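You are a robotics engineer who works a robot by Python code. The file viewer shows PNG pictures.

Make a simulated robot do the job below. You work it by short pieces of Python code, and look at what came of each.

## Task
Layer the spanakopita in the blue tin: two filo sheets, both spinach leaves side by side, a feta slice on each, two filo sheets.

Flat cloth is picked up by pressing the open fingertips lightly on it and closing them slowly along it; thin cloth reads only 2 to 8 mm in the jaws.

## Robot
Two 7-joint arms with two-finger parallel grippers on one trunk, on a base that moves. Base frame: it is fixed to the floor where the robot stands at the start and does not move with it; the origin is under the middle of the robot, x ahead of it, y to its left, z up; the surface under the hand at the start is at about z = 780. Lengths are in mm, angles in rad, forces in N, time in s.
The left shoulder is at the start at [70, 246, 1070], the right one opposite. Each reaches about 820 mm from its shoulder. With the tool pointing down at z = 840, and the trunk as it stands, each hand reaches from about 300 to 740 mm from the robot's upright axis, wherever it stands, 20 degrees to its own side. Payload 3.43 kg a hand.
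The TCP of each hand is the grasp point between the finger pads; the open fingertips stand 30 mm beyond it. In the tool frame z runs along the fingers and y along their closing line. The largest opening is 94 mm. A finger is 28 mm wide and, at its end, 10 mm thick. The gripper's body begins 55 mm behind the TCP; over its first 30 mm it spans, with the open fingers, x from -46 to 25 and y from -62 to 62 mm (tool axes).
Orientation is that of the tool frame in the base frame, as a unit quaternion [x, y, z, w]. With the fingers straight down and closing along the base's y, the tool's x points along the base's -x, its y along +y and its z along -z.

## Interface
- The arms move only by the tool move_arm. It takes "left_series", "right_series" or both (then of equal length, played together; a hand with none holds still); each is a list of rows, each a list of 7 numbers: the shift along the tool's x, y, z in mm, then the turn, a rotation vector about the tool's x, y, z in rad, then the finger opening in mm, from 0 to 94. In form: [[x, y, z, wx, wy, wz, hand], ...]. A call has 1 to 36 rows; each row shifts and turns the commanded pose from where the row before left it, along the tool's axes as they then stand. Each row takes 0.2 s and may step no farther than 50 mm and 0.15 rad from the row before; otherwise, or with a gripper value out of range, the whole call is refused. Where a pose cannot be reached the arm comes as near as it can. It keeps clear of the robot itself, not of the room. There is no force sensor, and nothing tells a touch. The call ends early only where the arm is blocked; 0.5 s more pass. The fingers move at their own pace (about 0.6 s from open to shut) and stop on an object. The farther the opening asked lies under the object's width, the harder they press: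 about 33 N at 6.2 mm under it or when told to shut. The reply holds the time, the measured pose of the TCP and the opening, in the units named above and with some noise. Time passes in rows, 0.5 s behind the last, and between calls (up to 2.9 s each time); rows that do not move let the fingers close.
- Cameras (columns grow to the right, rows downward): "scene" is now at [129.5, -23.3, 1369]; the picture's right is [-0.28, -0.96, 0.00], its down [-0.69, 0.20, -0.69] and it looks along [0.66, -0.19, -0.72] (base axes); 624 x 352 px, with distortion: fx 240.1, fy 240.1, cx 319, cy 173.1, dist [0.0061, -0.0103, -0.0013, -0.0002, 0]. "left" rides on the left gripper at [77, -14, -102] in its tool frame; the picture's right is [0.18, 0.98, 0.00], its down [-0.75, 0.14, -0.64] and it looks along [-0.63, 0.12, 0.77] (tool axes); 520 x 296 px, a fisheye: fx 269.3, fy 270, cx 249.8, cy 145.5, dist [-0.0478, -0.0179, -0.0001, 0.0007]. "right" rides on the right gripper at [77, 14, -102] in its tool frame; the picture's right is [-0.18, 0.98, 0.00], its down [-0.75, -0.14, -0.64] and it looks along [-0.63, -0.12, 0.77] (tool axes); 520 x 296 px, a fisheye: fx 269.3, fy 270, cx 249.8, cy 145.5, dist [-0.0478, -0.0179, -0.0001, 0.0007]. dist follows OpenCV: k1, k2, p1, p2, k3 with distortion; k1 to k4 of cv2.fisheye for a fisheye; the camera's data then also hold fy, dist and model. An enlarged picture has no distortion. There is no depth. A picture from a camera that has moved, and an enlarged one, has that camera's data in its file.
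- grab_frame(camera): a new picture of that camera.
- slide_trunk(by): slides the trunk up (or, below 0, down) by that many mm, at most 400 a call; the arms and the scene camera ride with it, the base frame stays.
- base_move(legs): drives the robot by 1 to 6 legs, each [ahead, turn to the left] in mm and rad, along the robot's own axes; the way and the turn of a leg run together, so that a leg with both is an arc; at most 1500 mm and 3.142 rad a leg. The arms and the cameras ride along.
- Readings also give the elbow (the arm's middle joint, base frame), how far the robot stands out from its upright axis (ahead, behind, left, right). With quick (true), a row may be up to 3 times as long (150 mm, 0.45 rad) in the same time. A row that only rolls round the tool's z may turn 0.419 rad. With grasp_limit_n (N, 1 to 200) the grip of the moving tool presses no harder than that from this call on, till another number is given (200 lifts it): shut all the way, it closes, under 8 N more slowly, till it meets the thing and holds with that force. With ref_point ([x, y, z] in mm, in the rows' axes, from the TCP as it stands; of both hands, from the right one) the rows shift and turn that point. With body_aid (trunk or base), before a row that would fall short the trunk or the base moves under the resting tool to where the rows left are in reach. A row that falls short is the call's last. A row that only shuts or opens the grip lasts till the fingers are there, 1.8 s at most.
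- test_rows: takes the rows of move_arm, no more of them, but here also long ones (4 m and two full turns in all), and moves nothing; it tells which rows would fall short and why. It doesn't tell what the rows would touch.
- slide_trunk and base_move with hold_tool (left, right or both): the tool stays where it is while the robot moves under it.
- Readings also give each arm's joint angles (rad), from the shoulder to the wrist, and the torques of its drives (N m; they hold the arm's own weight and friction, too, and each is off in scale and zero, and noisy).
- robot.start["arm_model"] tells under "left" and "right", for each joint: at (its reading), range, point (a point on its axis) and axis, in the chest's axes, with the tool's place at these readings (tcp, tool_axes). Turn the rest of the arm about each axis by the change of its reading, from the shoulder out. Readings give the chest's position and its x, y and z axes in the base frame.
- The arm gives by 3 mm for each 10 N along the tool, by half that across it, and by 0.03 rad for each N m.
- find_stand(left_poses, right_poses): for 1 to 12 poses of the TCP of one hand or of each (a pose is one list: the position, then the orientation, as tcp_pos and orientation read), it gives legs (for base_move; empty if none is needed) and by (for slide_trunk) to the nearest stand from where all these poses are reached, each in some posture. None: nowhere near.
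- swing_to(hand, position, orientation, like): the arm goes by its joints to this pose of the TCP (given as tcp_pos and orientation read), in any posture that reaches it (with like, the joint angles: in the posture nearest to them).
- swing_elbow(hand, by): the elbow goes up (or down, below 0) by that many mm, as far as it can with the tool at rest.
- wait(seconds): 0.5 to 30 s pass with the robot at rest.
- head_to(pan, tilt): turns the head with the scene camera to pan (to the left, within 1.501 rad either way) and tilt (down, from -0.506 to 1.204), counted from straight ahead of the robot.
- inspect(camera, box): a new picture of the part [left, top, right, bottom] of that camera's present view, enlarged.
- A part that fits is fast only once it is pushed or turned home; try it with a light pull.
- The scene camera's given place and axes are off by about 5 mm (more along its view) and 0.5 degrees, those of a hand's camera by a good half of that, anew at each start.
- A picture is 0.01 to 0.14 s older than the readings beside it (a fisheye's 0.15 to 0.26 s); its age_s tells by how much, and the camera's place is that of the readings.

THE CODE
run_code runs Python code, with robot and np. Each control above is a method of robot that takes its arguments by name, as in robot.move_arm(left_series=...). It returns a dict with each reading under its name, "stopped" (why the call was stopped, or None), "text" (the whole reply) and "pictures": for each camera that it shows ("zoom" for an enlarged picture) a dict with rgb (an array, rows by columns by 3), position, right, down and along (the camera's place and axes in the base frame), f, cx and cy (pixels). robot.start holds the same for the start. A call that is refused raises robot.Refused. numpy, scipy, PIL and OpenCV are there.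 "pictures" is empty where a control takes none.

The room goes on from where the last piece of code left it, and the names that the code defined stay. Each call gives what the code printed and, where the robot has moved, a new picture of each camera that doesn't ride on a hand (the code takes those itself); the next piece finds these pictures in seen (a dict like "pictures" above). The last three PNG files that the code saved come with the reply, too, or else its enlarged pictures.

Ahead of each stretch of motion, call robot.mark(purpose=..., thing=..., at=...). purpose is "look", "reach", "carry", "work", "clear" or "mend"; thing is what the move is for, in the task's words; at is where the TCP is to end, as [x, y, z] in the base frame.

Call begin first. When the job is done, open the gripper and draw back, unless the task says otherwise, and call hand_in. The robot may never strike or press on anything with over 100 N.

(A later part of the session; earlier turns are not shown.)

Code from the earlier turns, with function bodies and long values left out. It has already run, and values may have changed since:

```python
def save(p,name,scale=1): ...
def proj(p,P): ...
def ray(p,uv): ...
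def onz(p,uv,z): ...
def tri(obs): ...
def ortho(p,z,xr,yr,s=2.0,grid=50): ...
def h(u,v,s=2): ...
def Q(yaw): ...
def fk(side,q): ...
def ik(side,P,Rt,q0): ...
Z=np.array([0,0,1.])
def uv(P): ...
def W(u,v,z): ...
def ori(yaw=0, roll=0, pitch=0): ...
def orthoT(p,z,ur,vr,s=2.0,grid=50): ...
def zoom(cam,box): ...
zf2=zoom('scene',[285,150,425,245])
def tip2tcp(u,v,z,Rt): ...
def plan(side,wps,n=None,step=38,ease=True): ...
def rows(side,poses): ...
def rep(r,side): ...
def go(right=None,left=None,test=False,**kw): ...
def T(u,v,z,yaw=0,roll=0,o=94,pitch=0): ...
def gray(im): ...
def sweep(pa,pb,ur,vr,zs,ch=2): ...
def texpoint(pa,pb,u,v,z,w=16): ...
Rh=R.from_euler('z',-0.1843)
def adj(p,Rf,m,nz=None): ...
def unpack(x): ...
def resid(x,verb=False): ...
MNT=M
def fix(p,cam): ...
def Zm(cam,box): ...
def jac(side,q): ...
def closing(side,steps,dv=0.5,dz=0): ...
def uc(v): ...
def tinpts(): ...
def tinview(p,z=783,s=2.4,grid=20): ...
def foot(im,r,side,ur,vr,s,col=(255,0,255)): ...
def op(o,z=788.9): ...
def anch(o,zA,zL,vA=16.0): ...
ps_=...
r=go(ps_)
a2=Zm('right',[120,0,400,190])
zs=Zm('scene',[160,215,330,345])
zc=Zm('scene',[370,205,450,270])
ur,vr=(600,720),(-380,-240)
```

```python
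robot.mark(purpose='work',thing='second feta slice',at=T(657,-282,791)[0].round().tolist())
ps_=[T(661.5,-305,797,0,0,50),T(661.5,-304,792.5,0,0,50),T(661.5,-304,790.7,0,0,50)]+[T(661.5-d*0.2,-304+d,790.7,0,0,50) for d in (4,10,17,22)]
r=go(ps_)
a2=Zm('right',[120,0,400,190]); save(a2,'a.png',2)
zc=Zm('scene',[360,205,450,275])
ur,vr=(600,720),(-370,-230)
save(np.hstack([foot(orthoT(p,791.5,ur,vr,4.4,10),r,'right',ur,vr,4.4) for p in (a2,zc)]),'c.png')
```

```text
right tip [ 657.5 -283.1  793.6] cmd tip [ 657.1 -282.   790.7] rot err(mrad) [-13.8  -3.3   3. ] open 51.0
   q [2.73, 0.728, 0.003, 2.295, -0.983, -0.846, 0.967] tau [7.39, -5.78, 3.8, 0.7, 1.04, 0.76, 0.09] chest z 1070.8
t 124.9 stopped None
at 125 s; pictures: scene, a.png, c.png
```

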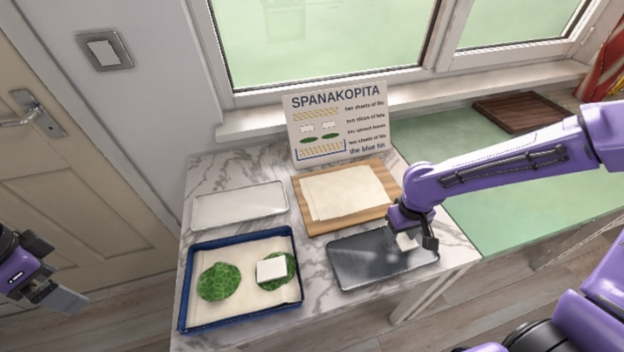

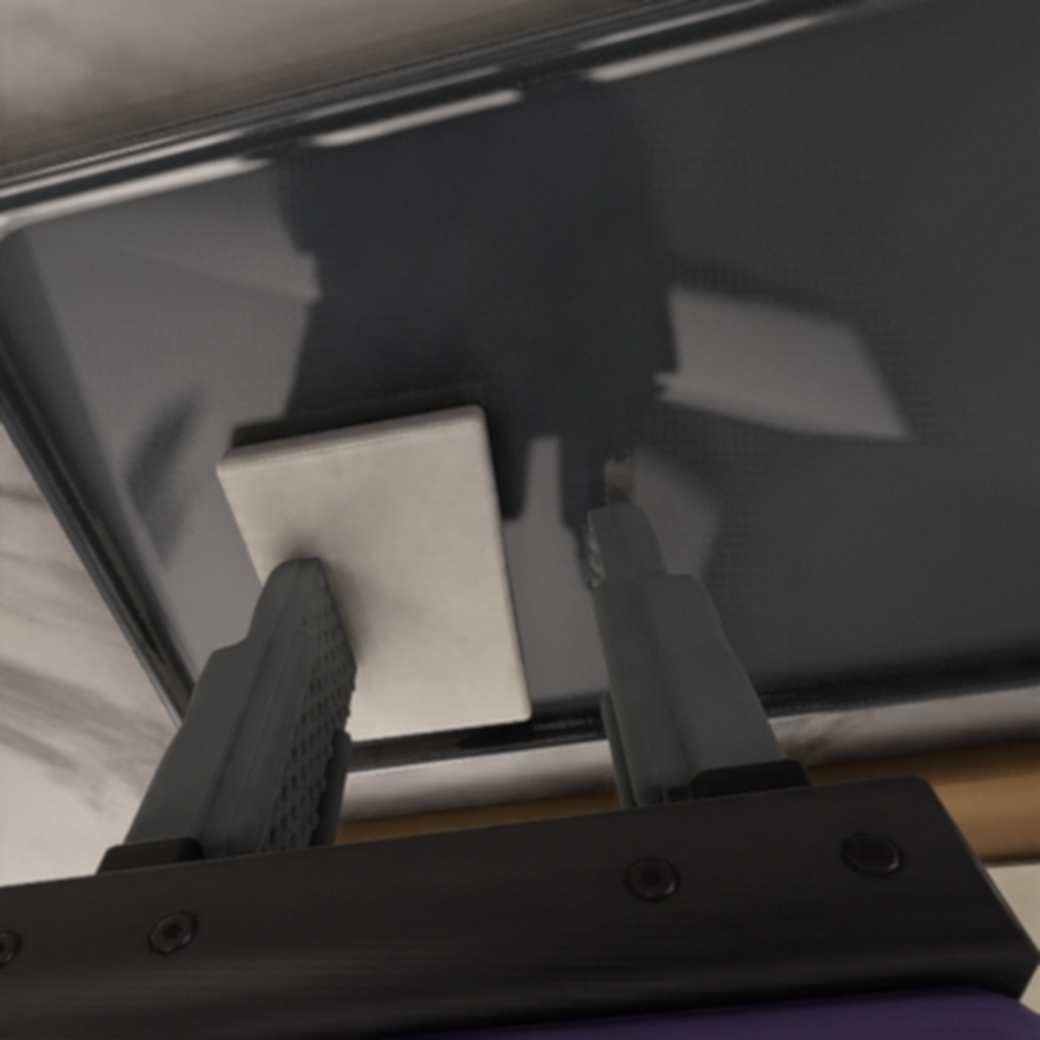

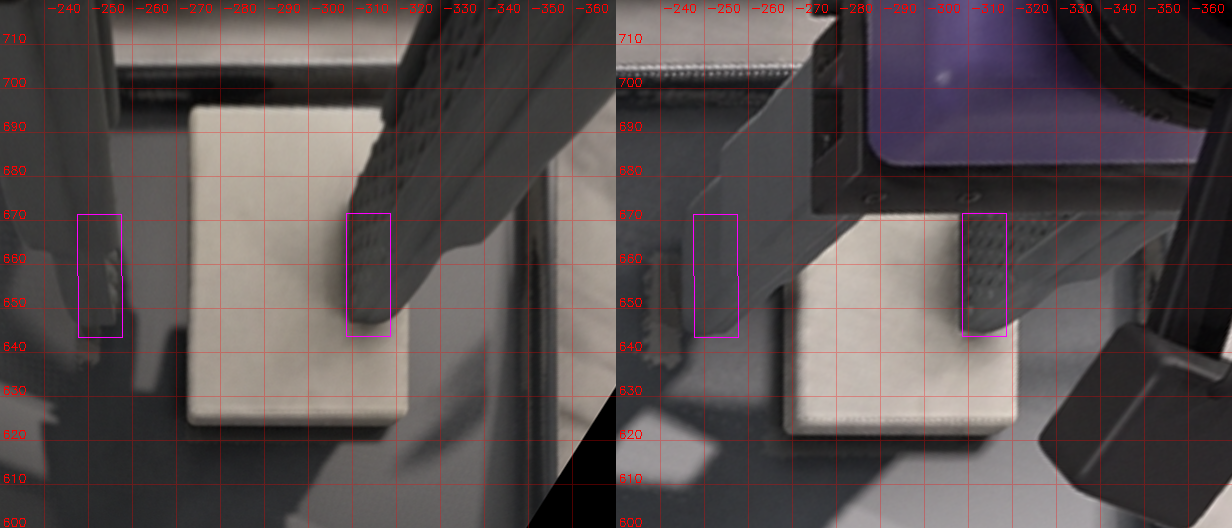

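```python
robot.mark(purpose='reach',thing='second feta slice',at=T(659.5,-297,786.5)[0].round().tolist())
ps_=[T(657.5,-283,799,0,0,50),T(659,-293,802,0,0,72),T(659.5,-297,800,0,0,72),T(659.5,-297,797,0,0,72),T(659.5,-297,791,0,0,72),T(659.5,-297,786.7,0,0,72)]
r=go(ps_)
a2=Zm('right',[140,0,380,190]); save(a2,'a.png',2)
P=uv(np.array(r['right_tcp_pos']))
if P[2]<818.5:
    r=go([T(659.5,-297,786.7,0,0,0)],grasp_limit_n=6)
    b=Zm('right',[140,0,380,190]); save(b,'b.png',2)
```

```text
right tip [ 660.1 -296.2  786.1] cmd tip [ 659.5 -297.   786.7] rot err(mrad) [-4.3  3.6  1. ] open 72.0
   q [2.731, 0.768, -0.033, 2.269, -0.986, -0.853, 0.918] tau [10.3, -8.06, 4.78, -2.12, 0.09, -0.08, 0.05] chest z 1070.6
t 126.6 stopped None
right tip [ 660.6 -295.7  786.1] cmd tip [ 659.5 -297.   786.7] rot err(mrad) [-4.3  3.6  1. ] open 49.4
   q [2.733, 0.766, -0.033, 2.269, -0.983, -0.853, 0.916] tau [10.8, -7.03, 4.43, -2.18, 0.1, -0.15, 0.07] chest z 1070.6
t 129.0 stopped None
at 129 s; pictures: scene, a.png, b.png
```

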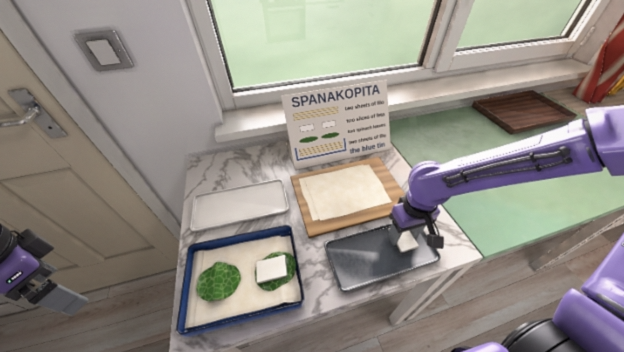

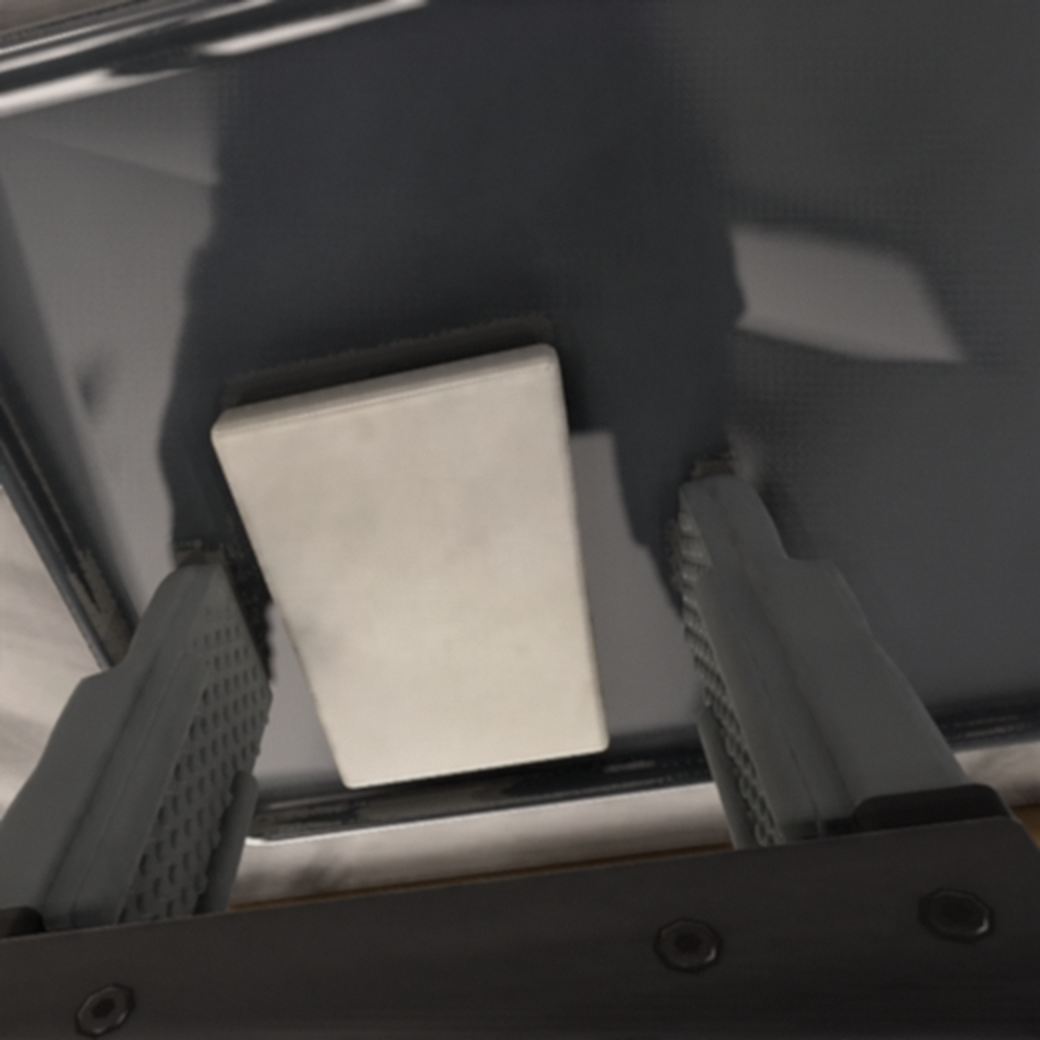

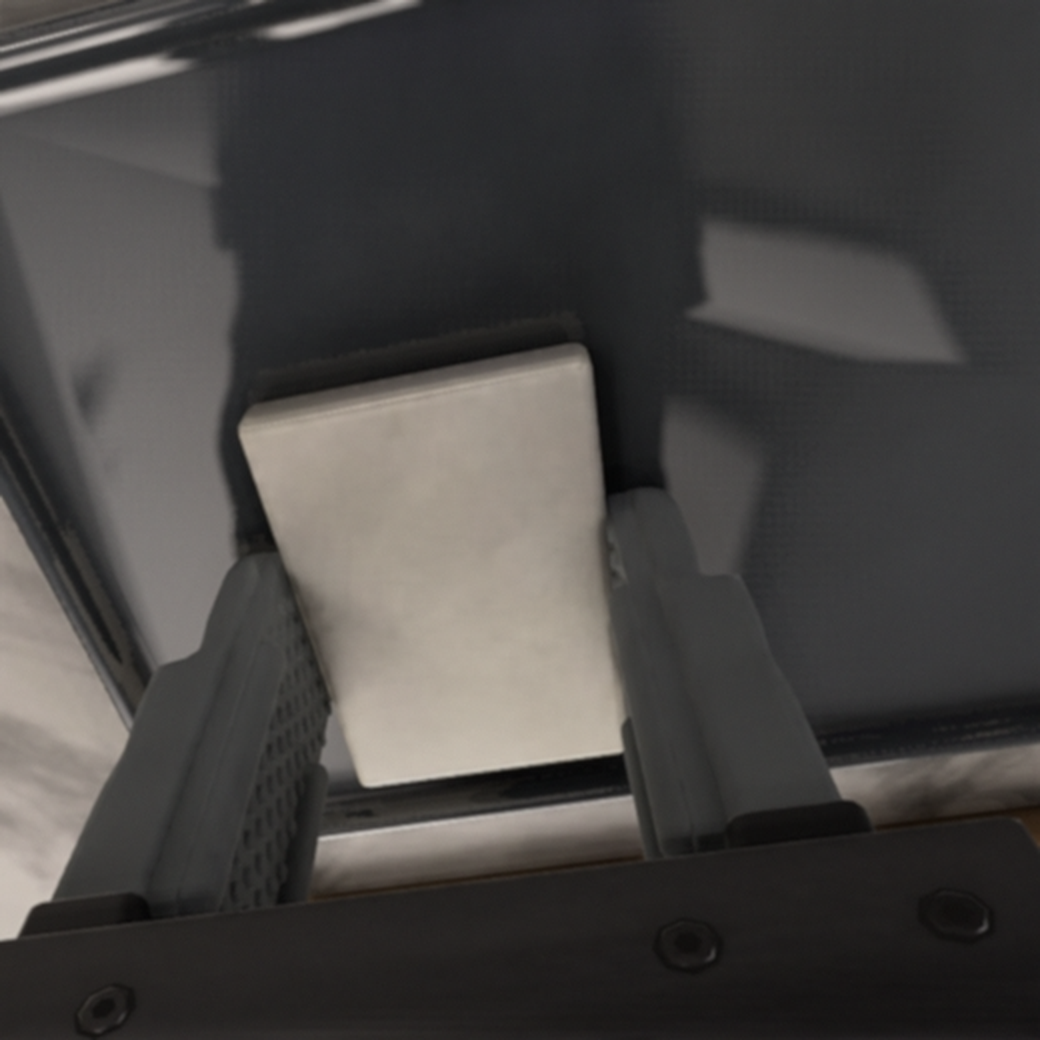

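```python
ps_=plan('right',[T(659,-292,820,2,0,0),T(664,-180,858,22,0,0),T(674,20,866,60,0,0),T(681,150,848,84,0,0),T(681.5,170,815,87,0,0)],n=21)
ps_+=[T(681.5,170,z,87,0,0) for z in (807,800,795)]
t=go(ps_,test=True)
robot.mark(purpose='carry',thing='second feta slice',at=T(681.5,170,791)[0].round().tolist())
if 'every row' in t['text']:
    r=go(ps_)
    a2=Zm('right',[120,0,420,190]); zs=Zm('scene',[160,215,330,345]); save(a2,'a.png',2); save(zs,'b.png',2); save(tinview(a2,792),'c.png')
```

```text
every row is in reach
right tip [682.2 169.8 794.5] cmd tip [681.5 170.  795. ] rot err(mrad) [ 4.3 -1.1 -2.6] open 49.4
   q [2.002, -0.265, 1.021, 1.431, -0.646, -1.216, 0.23] tau [15.23, 3.17, 5.68, -3.82, 0.04, -0.04, 0.0] chest z 1071.0
t 134.3 stopped None
at 134 s; pictures: scene, a.png, b.png, c.png
```

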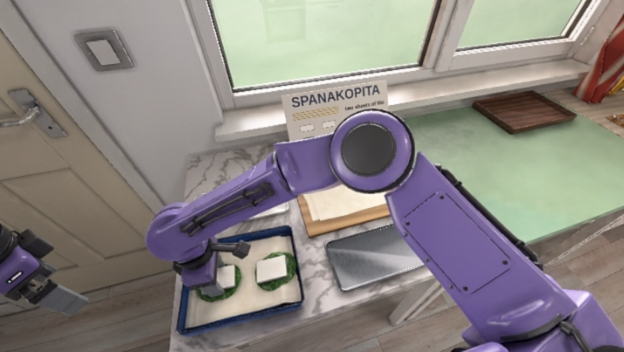

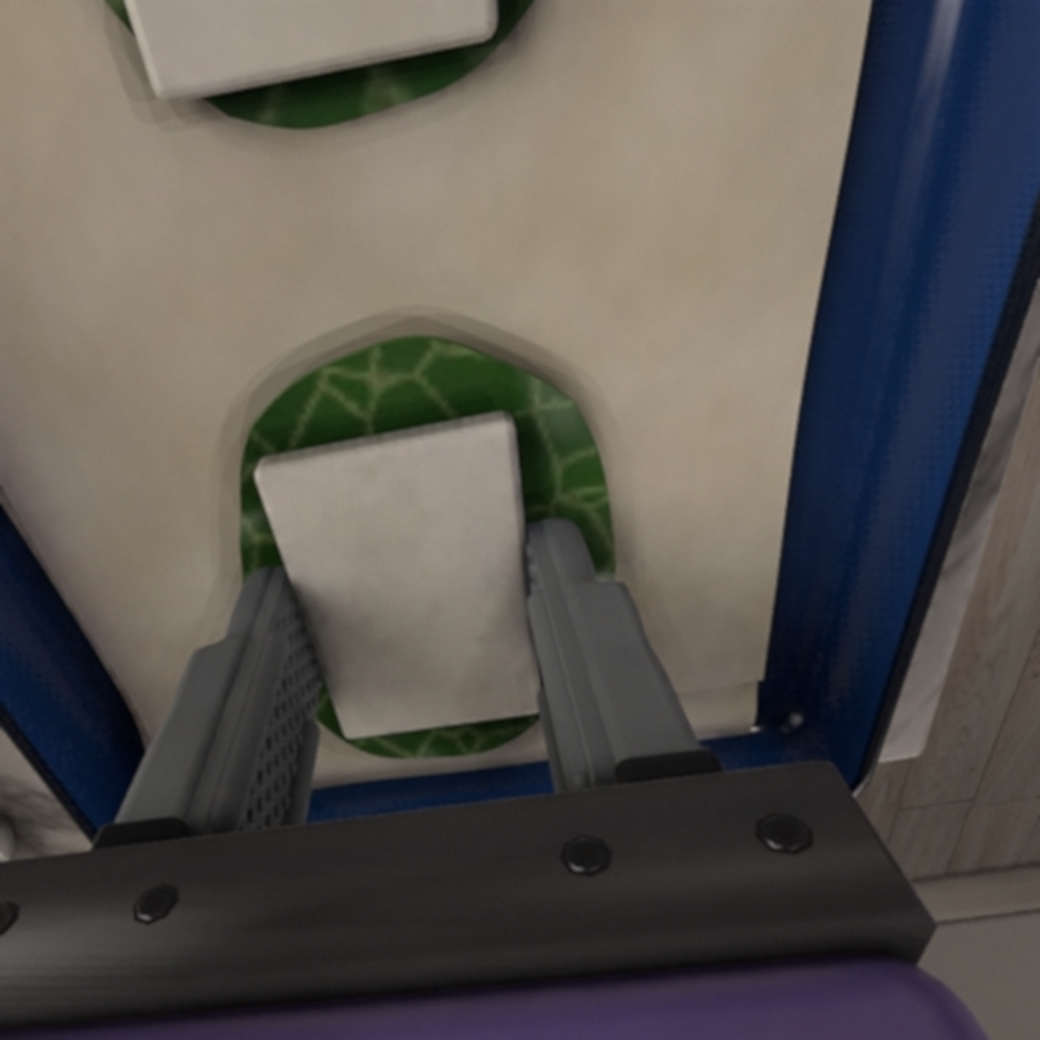

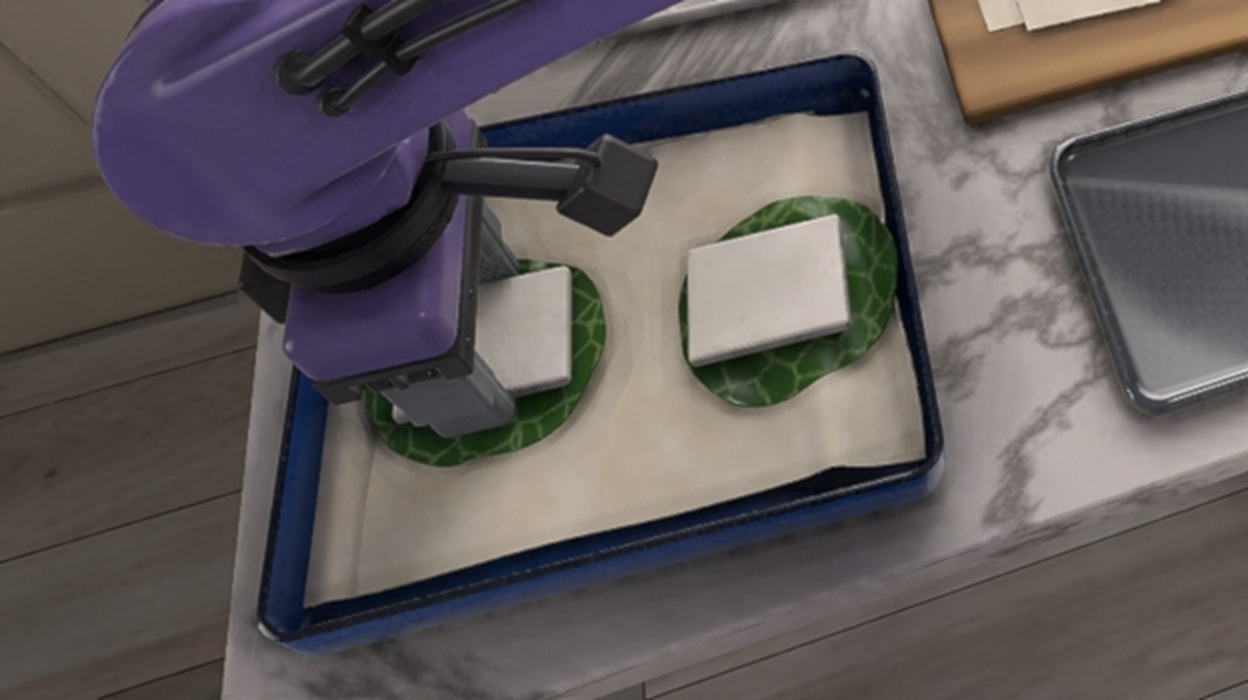

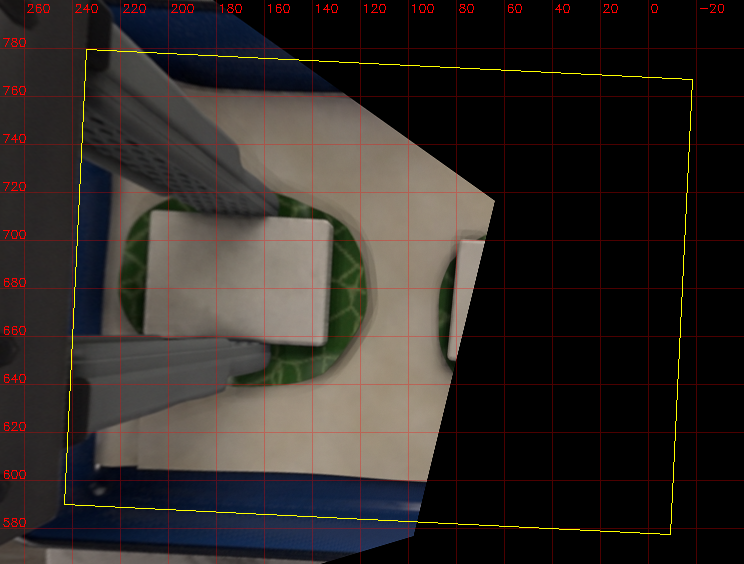

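```python
r=go([T(681,170,792.3,87,0,0),T(681,170,790.8,87,0,0)])
zs=Zm('scene',[285,150,425,245])
save(np.vstack([orthoT(p,792.5,(735,965),(-400,-50),2.5,20) for p in (zs,adj(zf2,Rh,MNT['s']))]),'c.png')
```

```text
right tip [682.4 169.7 789.7] cmd tip [681.  170.  790.8] rot err(mrad) [ 4.3 -1.1 -2.6] open 49.4
   q [1.997, -0.269, 1.014, 1.431, -0.654, -1.208, 0.229] tau [14.96, 3.28, 5.52, -3.45, 0.37, -0.29, 0.05] chest z 1071.0
t 135.2 stopped None
at 135 s; pictures: scene, c.png
```

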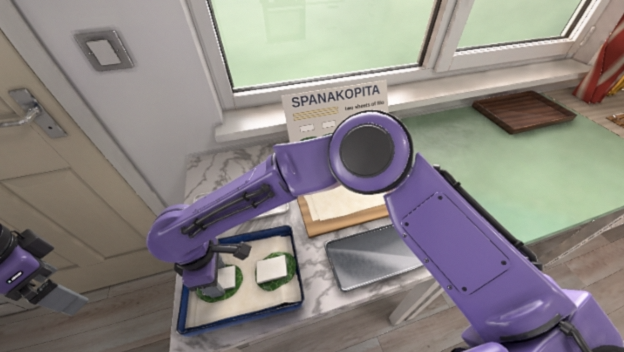

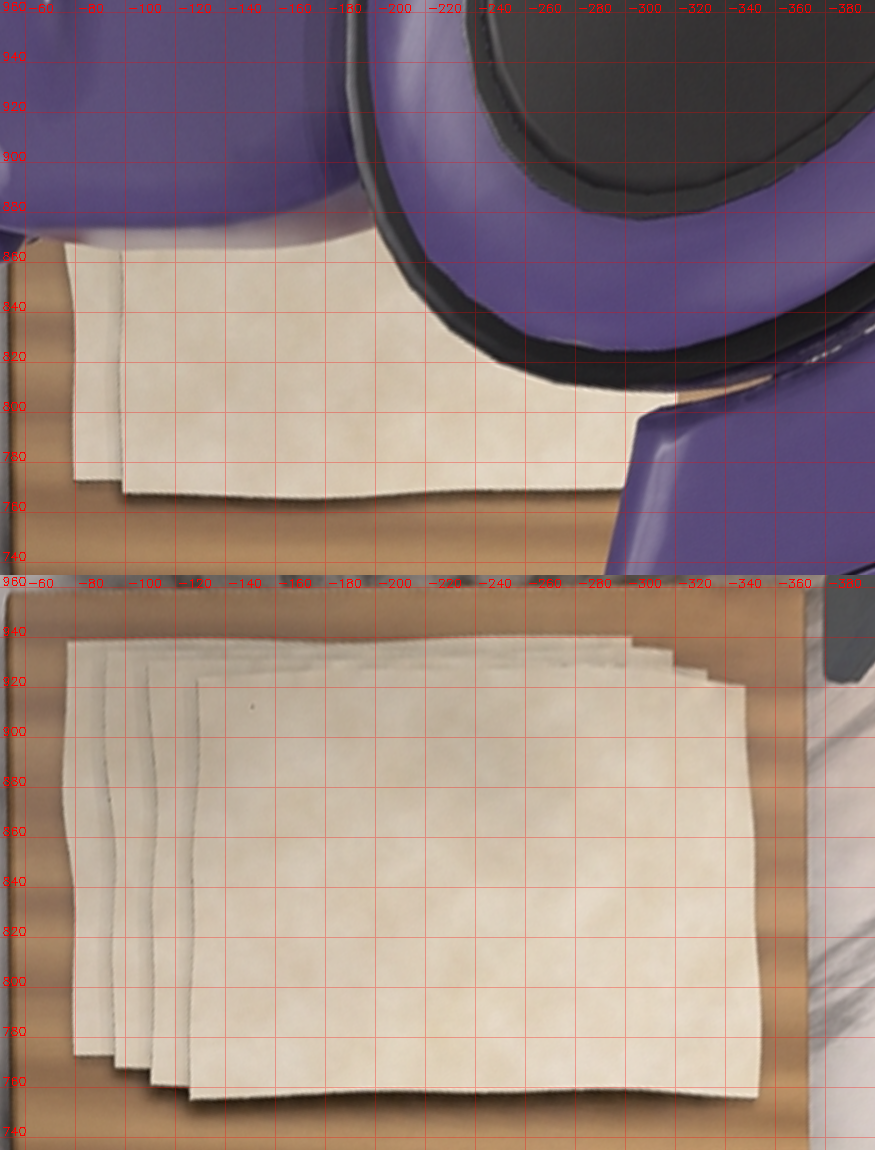

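```python
robot.mark(purpose='clear',thing='second feta slice',at=T(681,170,840)[0].round().tolist())
r=go([T(681,170,790.8,87,0,62)],grasp_limit_n=200)
ps_=plan('right',[T(682,168,828,86,0,62),T(715,70,872,68,0,62),T(800,-160,872,22,0.5,60),T(846,-270,828,1,1.4,60),T(849.5,-280,799,0,1.4,60)],n=21)
t=go(ps_,test=True)
robot.mark(purpose='reach',thing='third filo sheet',at=T(849.5,-280,793)[0].round().tolist())
if 'every row' in t['text']:
    r=go(ps_)
    a2=Zm('right',[120,0,400,190]); zs=Zm('scene',[160,215,330,345]); save(zs,'b.png',2); save(tinview(zs,795),'a.png')
    before=Zm('scene',[285,150,425,245])
    ur,vr=(750,950),(-350,-210)
    save(np.hstack([foot(orthoT(p,792.5,ur,vr,4,10),r,'right',ur,vr,4) for p in (a2,before)]),'c.png')
```

```text
right tip [683.2 169.4 791. ] cmd tip [681.  170.  790.8] rot err(mrad) [ 3.  -2.6 -2.6] open 62.4
   q [1.997, -0.271, 1.014, 1.428, -0.653, -1.21, 0.229] tau [15.27, 3.63, 5.75, -4.2, 0.1, -0.18, 0.04] chest z 1071.0
t 140.3 stopped None
every row is in reach
right tip [ 850.4 -280.5  797.8] cmd tip [ 849.5 -280.   799. ] rot err(mrad) [-0.7  4.2 -2.9] open 60.3
   q [2.175, 0.59, 0.452, 1.477, -0.546, -1.145, 0.677] tau [18.57, -3.98, 5.26, -4.11, 0.07, -0.1, 0.06] chest z 1070.8
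t 145.1 stopped None
at 145 s; pictures: scene, b.png, a.png, c.png
```

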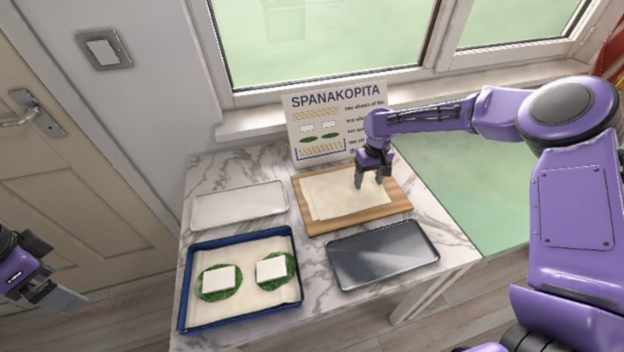

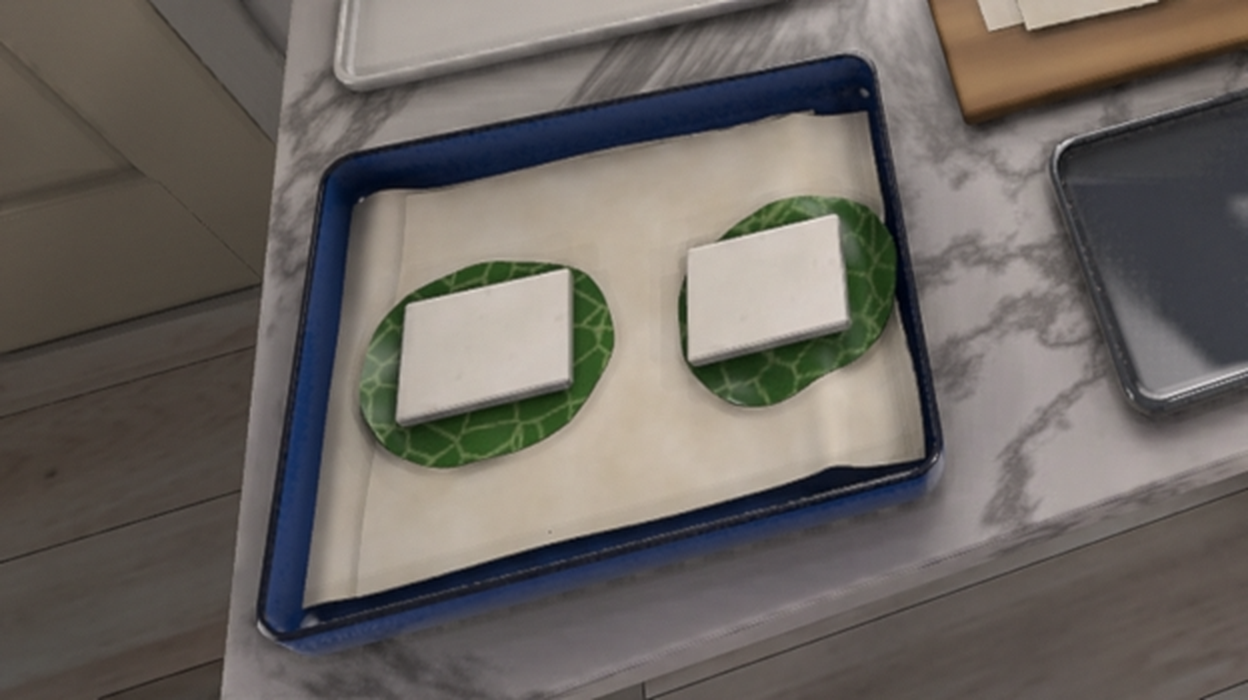

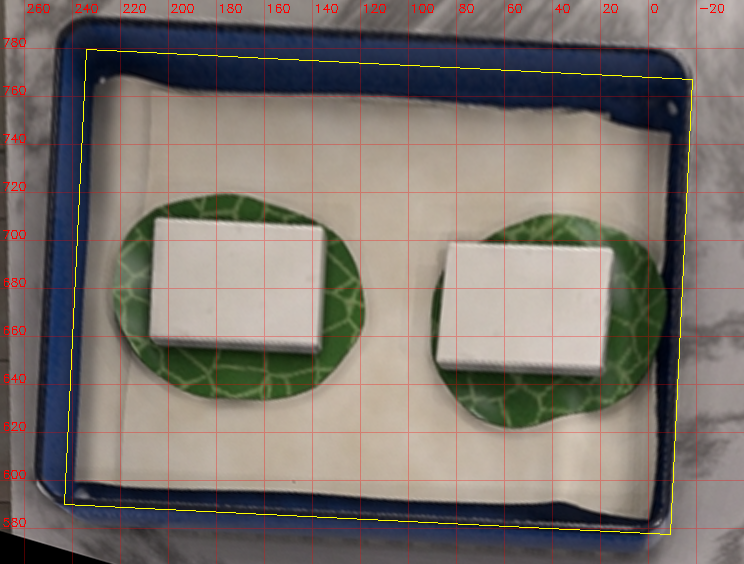

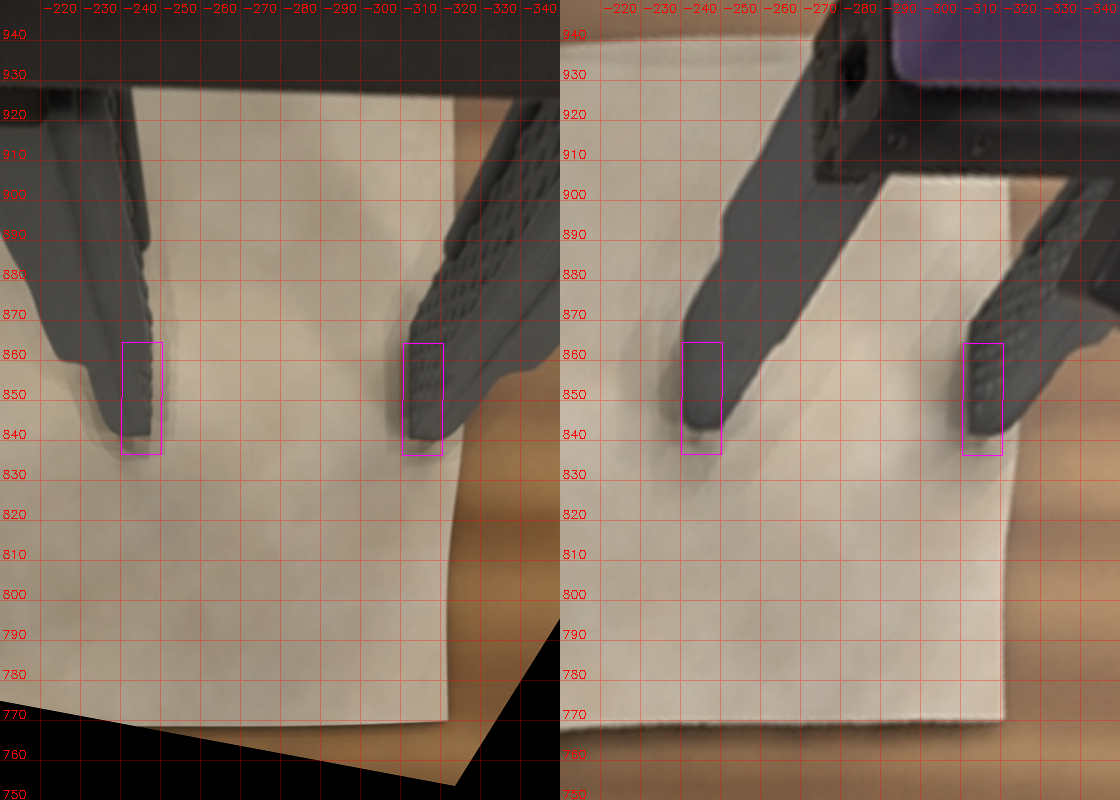

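```python
r=go([T(850,-280,794.5,0,1.4,60),T(850,-280,792.2,0,1.4,60)])
r=go(closing('right',[54,48,42],dz=0.2))
a=Zm('right',[140,0,380,190]); b=Zm('scene',[285,150,425,245]); save(a,'a.png',2)
save(np.vstack([orthoT(p,793,(745,965),(-380,-50),2.5) for p in (before,b)]),'c.png')
```

```text
right tip [ 851.8 -279.4  794.6] cmd tip [ 850.  -280.   792.2] rot err(mrad) [-2.4  0.1 -2.9] open 60.3
   q [2.166, 0.586, 0.45, 1.473, -0.552, -1.134, 0.675] tau [15.16, -4.79, 4.41, -2.89, 0.27, 0.15, 0.03] chest z 1069.4
t 145.8 stopped None
right tip [ 851.7 -286.7  793.9] cmd tip [ 850.  -289.   792.2] rot err(mrad) [ 2.2 -5.6 -1. ] open 41.4
   q [2.169, 0.602, 0.443, 1.473, -0.555, -1.127, 0.658] tau [14.12, -2.86, 2.63, -3.63, -0.58, -0.62, -0.03] chest z 1070.7
t 146.7 stopped None
at 147 s; pictures: scene, a.png, c.png
```

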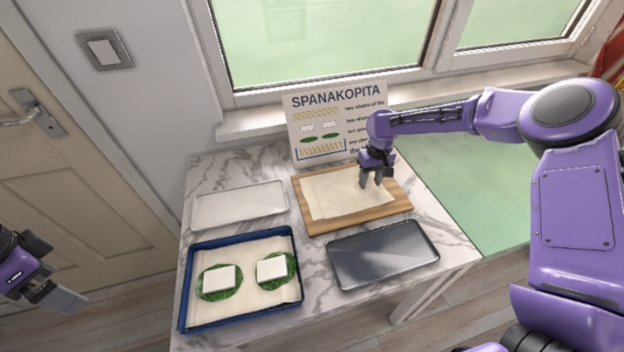

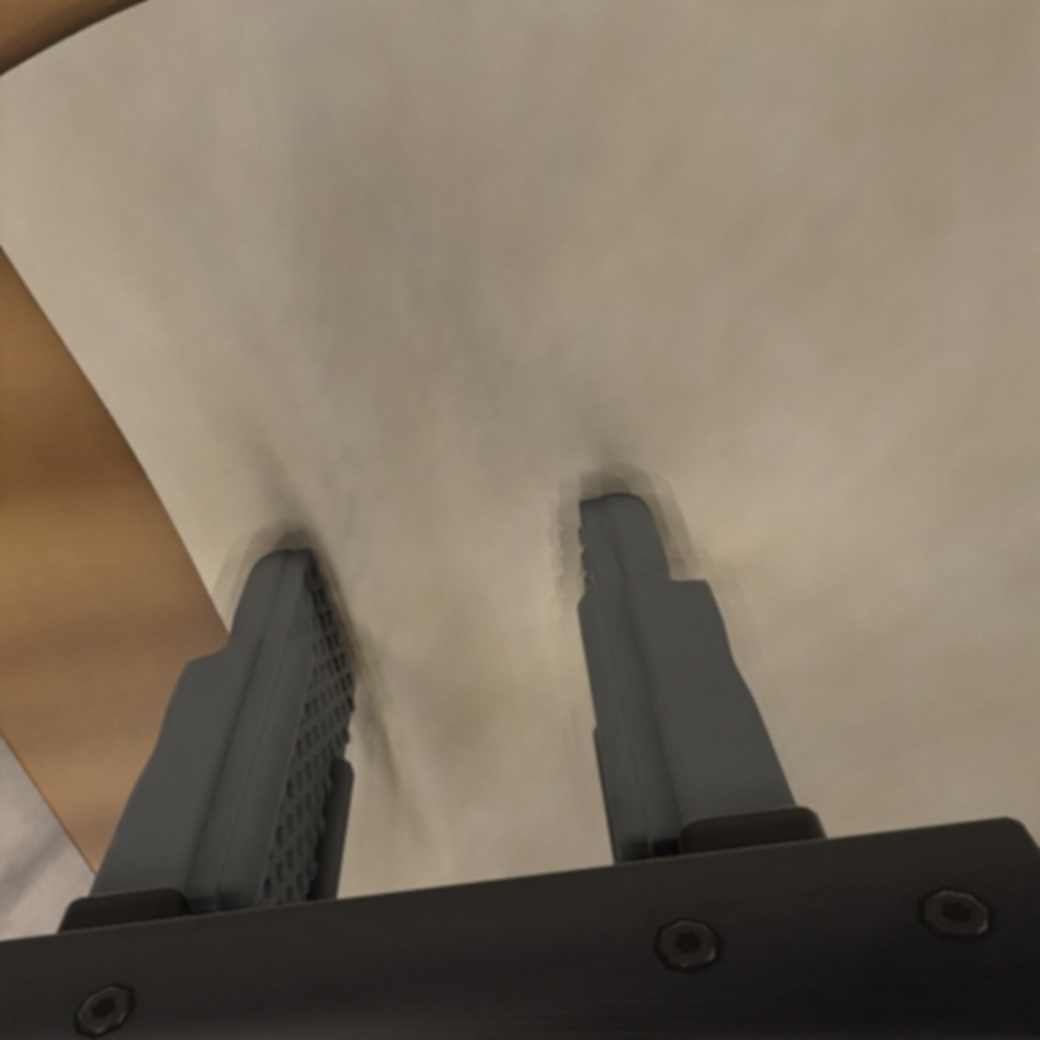

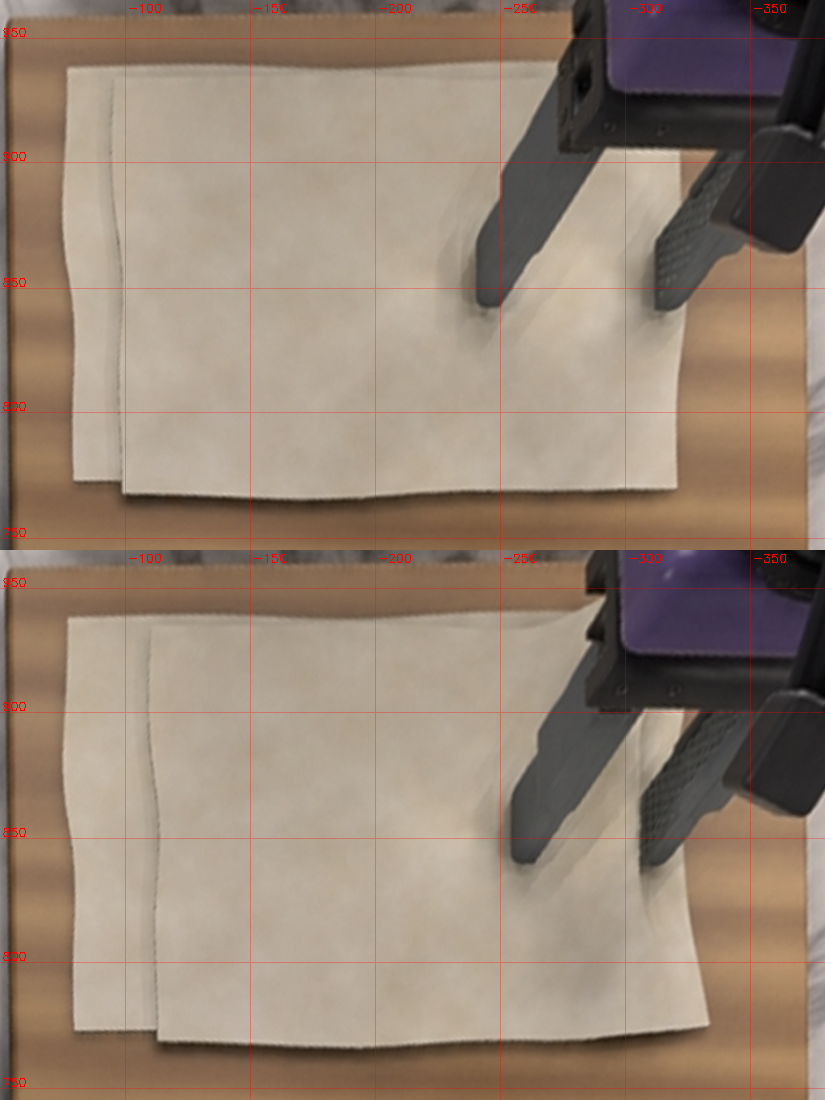

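```python
ps_=closing('right',[36,30,24,18],dv=0.54,dz=0.6)
p,a_,o=ps_[-1]; y=a_.apply([0,1,0]); ps_+=[(p-y*2+Z*0.8,a_,12),(p-y*3.5+Z*1.6,a_,6),(p-y*4+Z*2.4,a_,0),(p-y*4+Z*2.4,a_,0)]
r=go(ps_)
a=Zm('right',[130,0,380,180]); b=Zm('scene',[285,150,425,245]); save(a,'a.png',2)
save(np.vstack([orthoT(p,793,(745,965),(-380,-50),2.5,10) for p in (b,)]),'c.png')
```

```text
right tip [ 850.5 -305.9  795.6] cmd tip [ 850.  -306.   794.8] rot err(mrad) [-2.  -3.9 -1. ] open 5.4
   q [2.178, 0.63, 0.426, 1.463, -0.555, -1.141, 0.625] tau [16.69, -4.13, 4.61, -3.93, -0.06, -0.44, 0.0] chest z 1068.6
t 153.3 stopped None
at 153 s; pictures: scene, a.png, c.png
```

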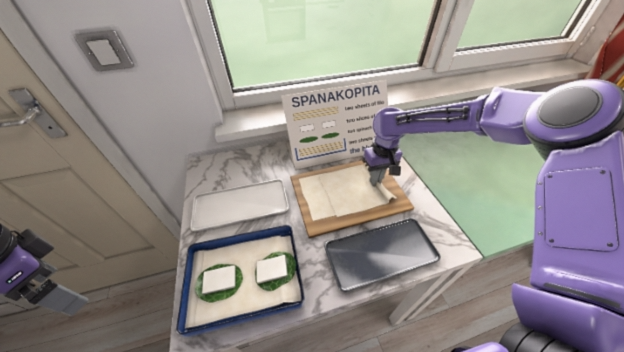

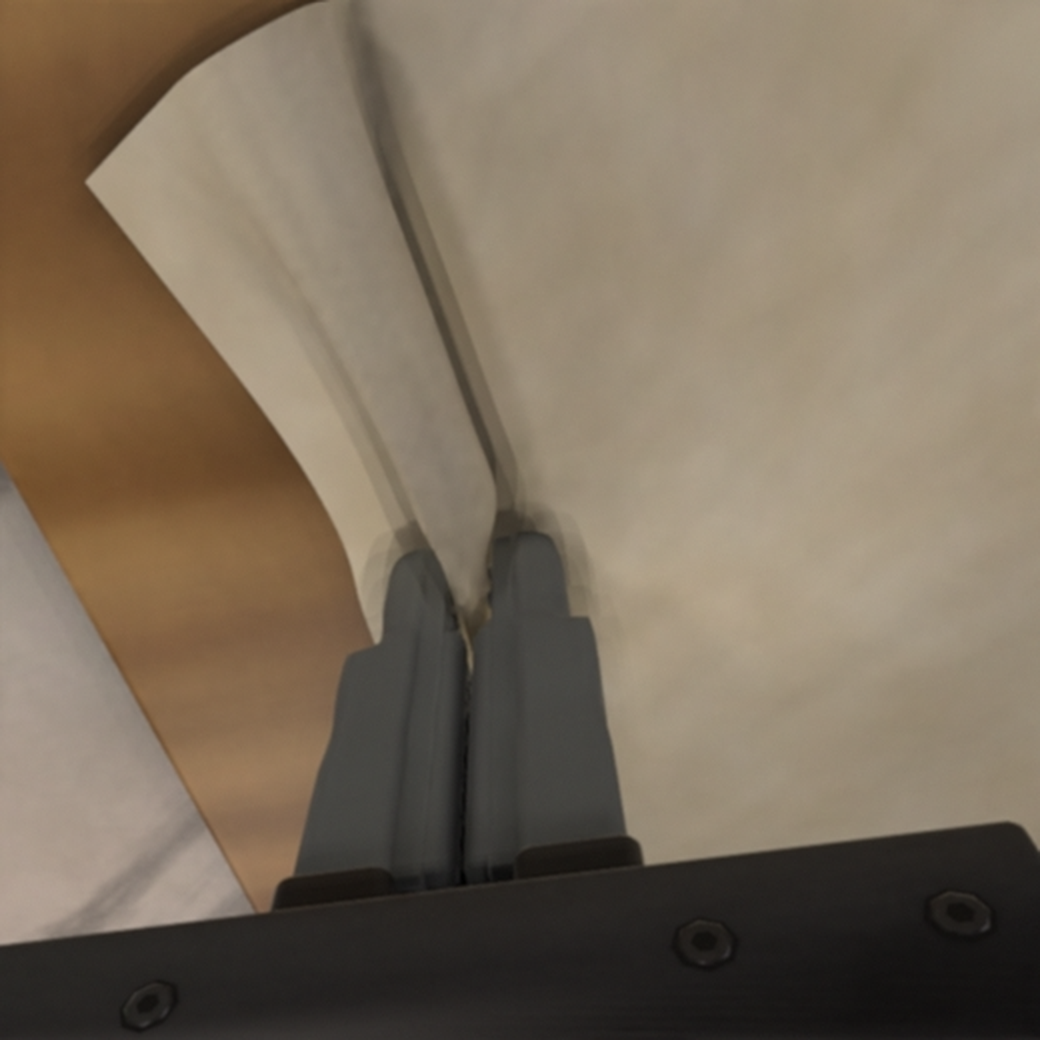

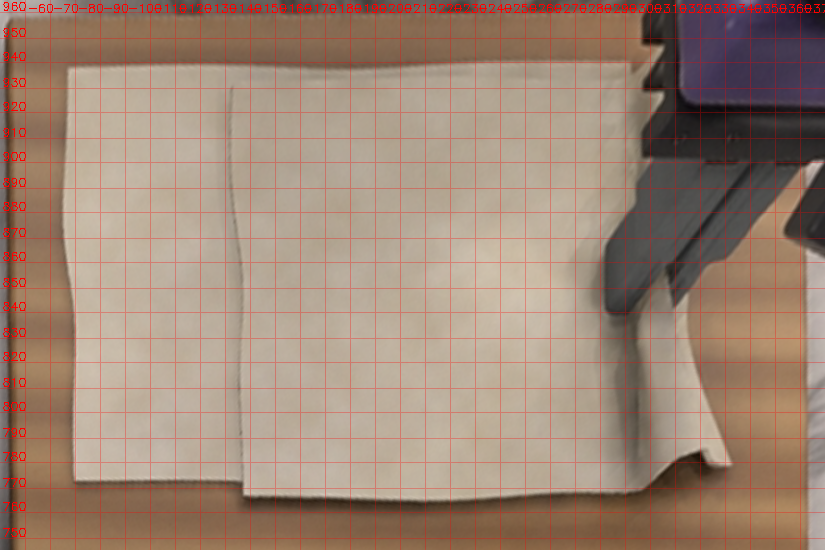

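```python
ps_=plan('right',[T(850,-298,835,0,5,0),T(849,-255,900,0,12,0),T(840,-195,955,0,17,0),T(815,-125,998,0,19,0),T(742,10,1010,-1.5,19,0),T(688,160,1003,-2.6,19,0),T(684,212,985,-2.8,19,0)],n=30)
t=go(ps_,test=True)
robot.mark(purpose='carry',thing='third filo sheet',at=T(677,66,803)[0].round().tolist())
if 'every row' in t['text']:
    r=go(ps_)
    a=Zm('right',[130,0,480,190]); b=Zm('scene',[140,170,340,345]); c=Zm('left',[20,30,230,200]); save(a,'a.png',2); save(b,'b.png',2); save(c,'c.png',2)
```

```text
every row is in reach
right tip [684.8 211.8 983.6] cmd tip [684. 212. 985.] rot err(mrad) [-2.   0.7 -3.4] open 4.6
   q [2.543, -0.194, 0.986, 1.485, 0.021, -1.042, 1.354] tau [12.75, 7.59, 3.76, -6.94, 0.2, 0.29, 0.01] chest z 1069.0
t 159.8 stopped None
at 162 s; pictures: scene, a.png, b.png, c.png
```

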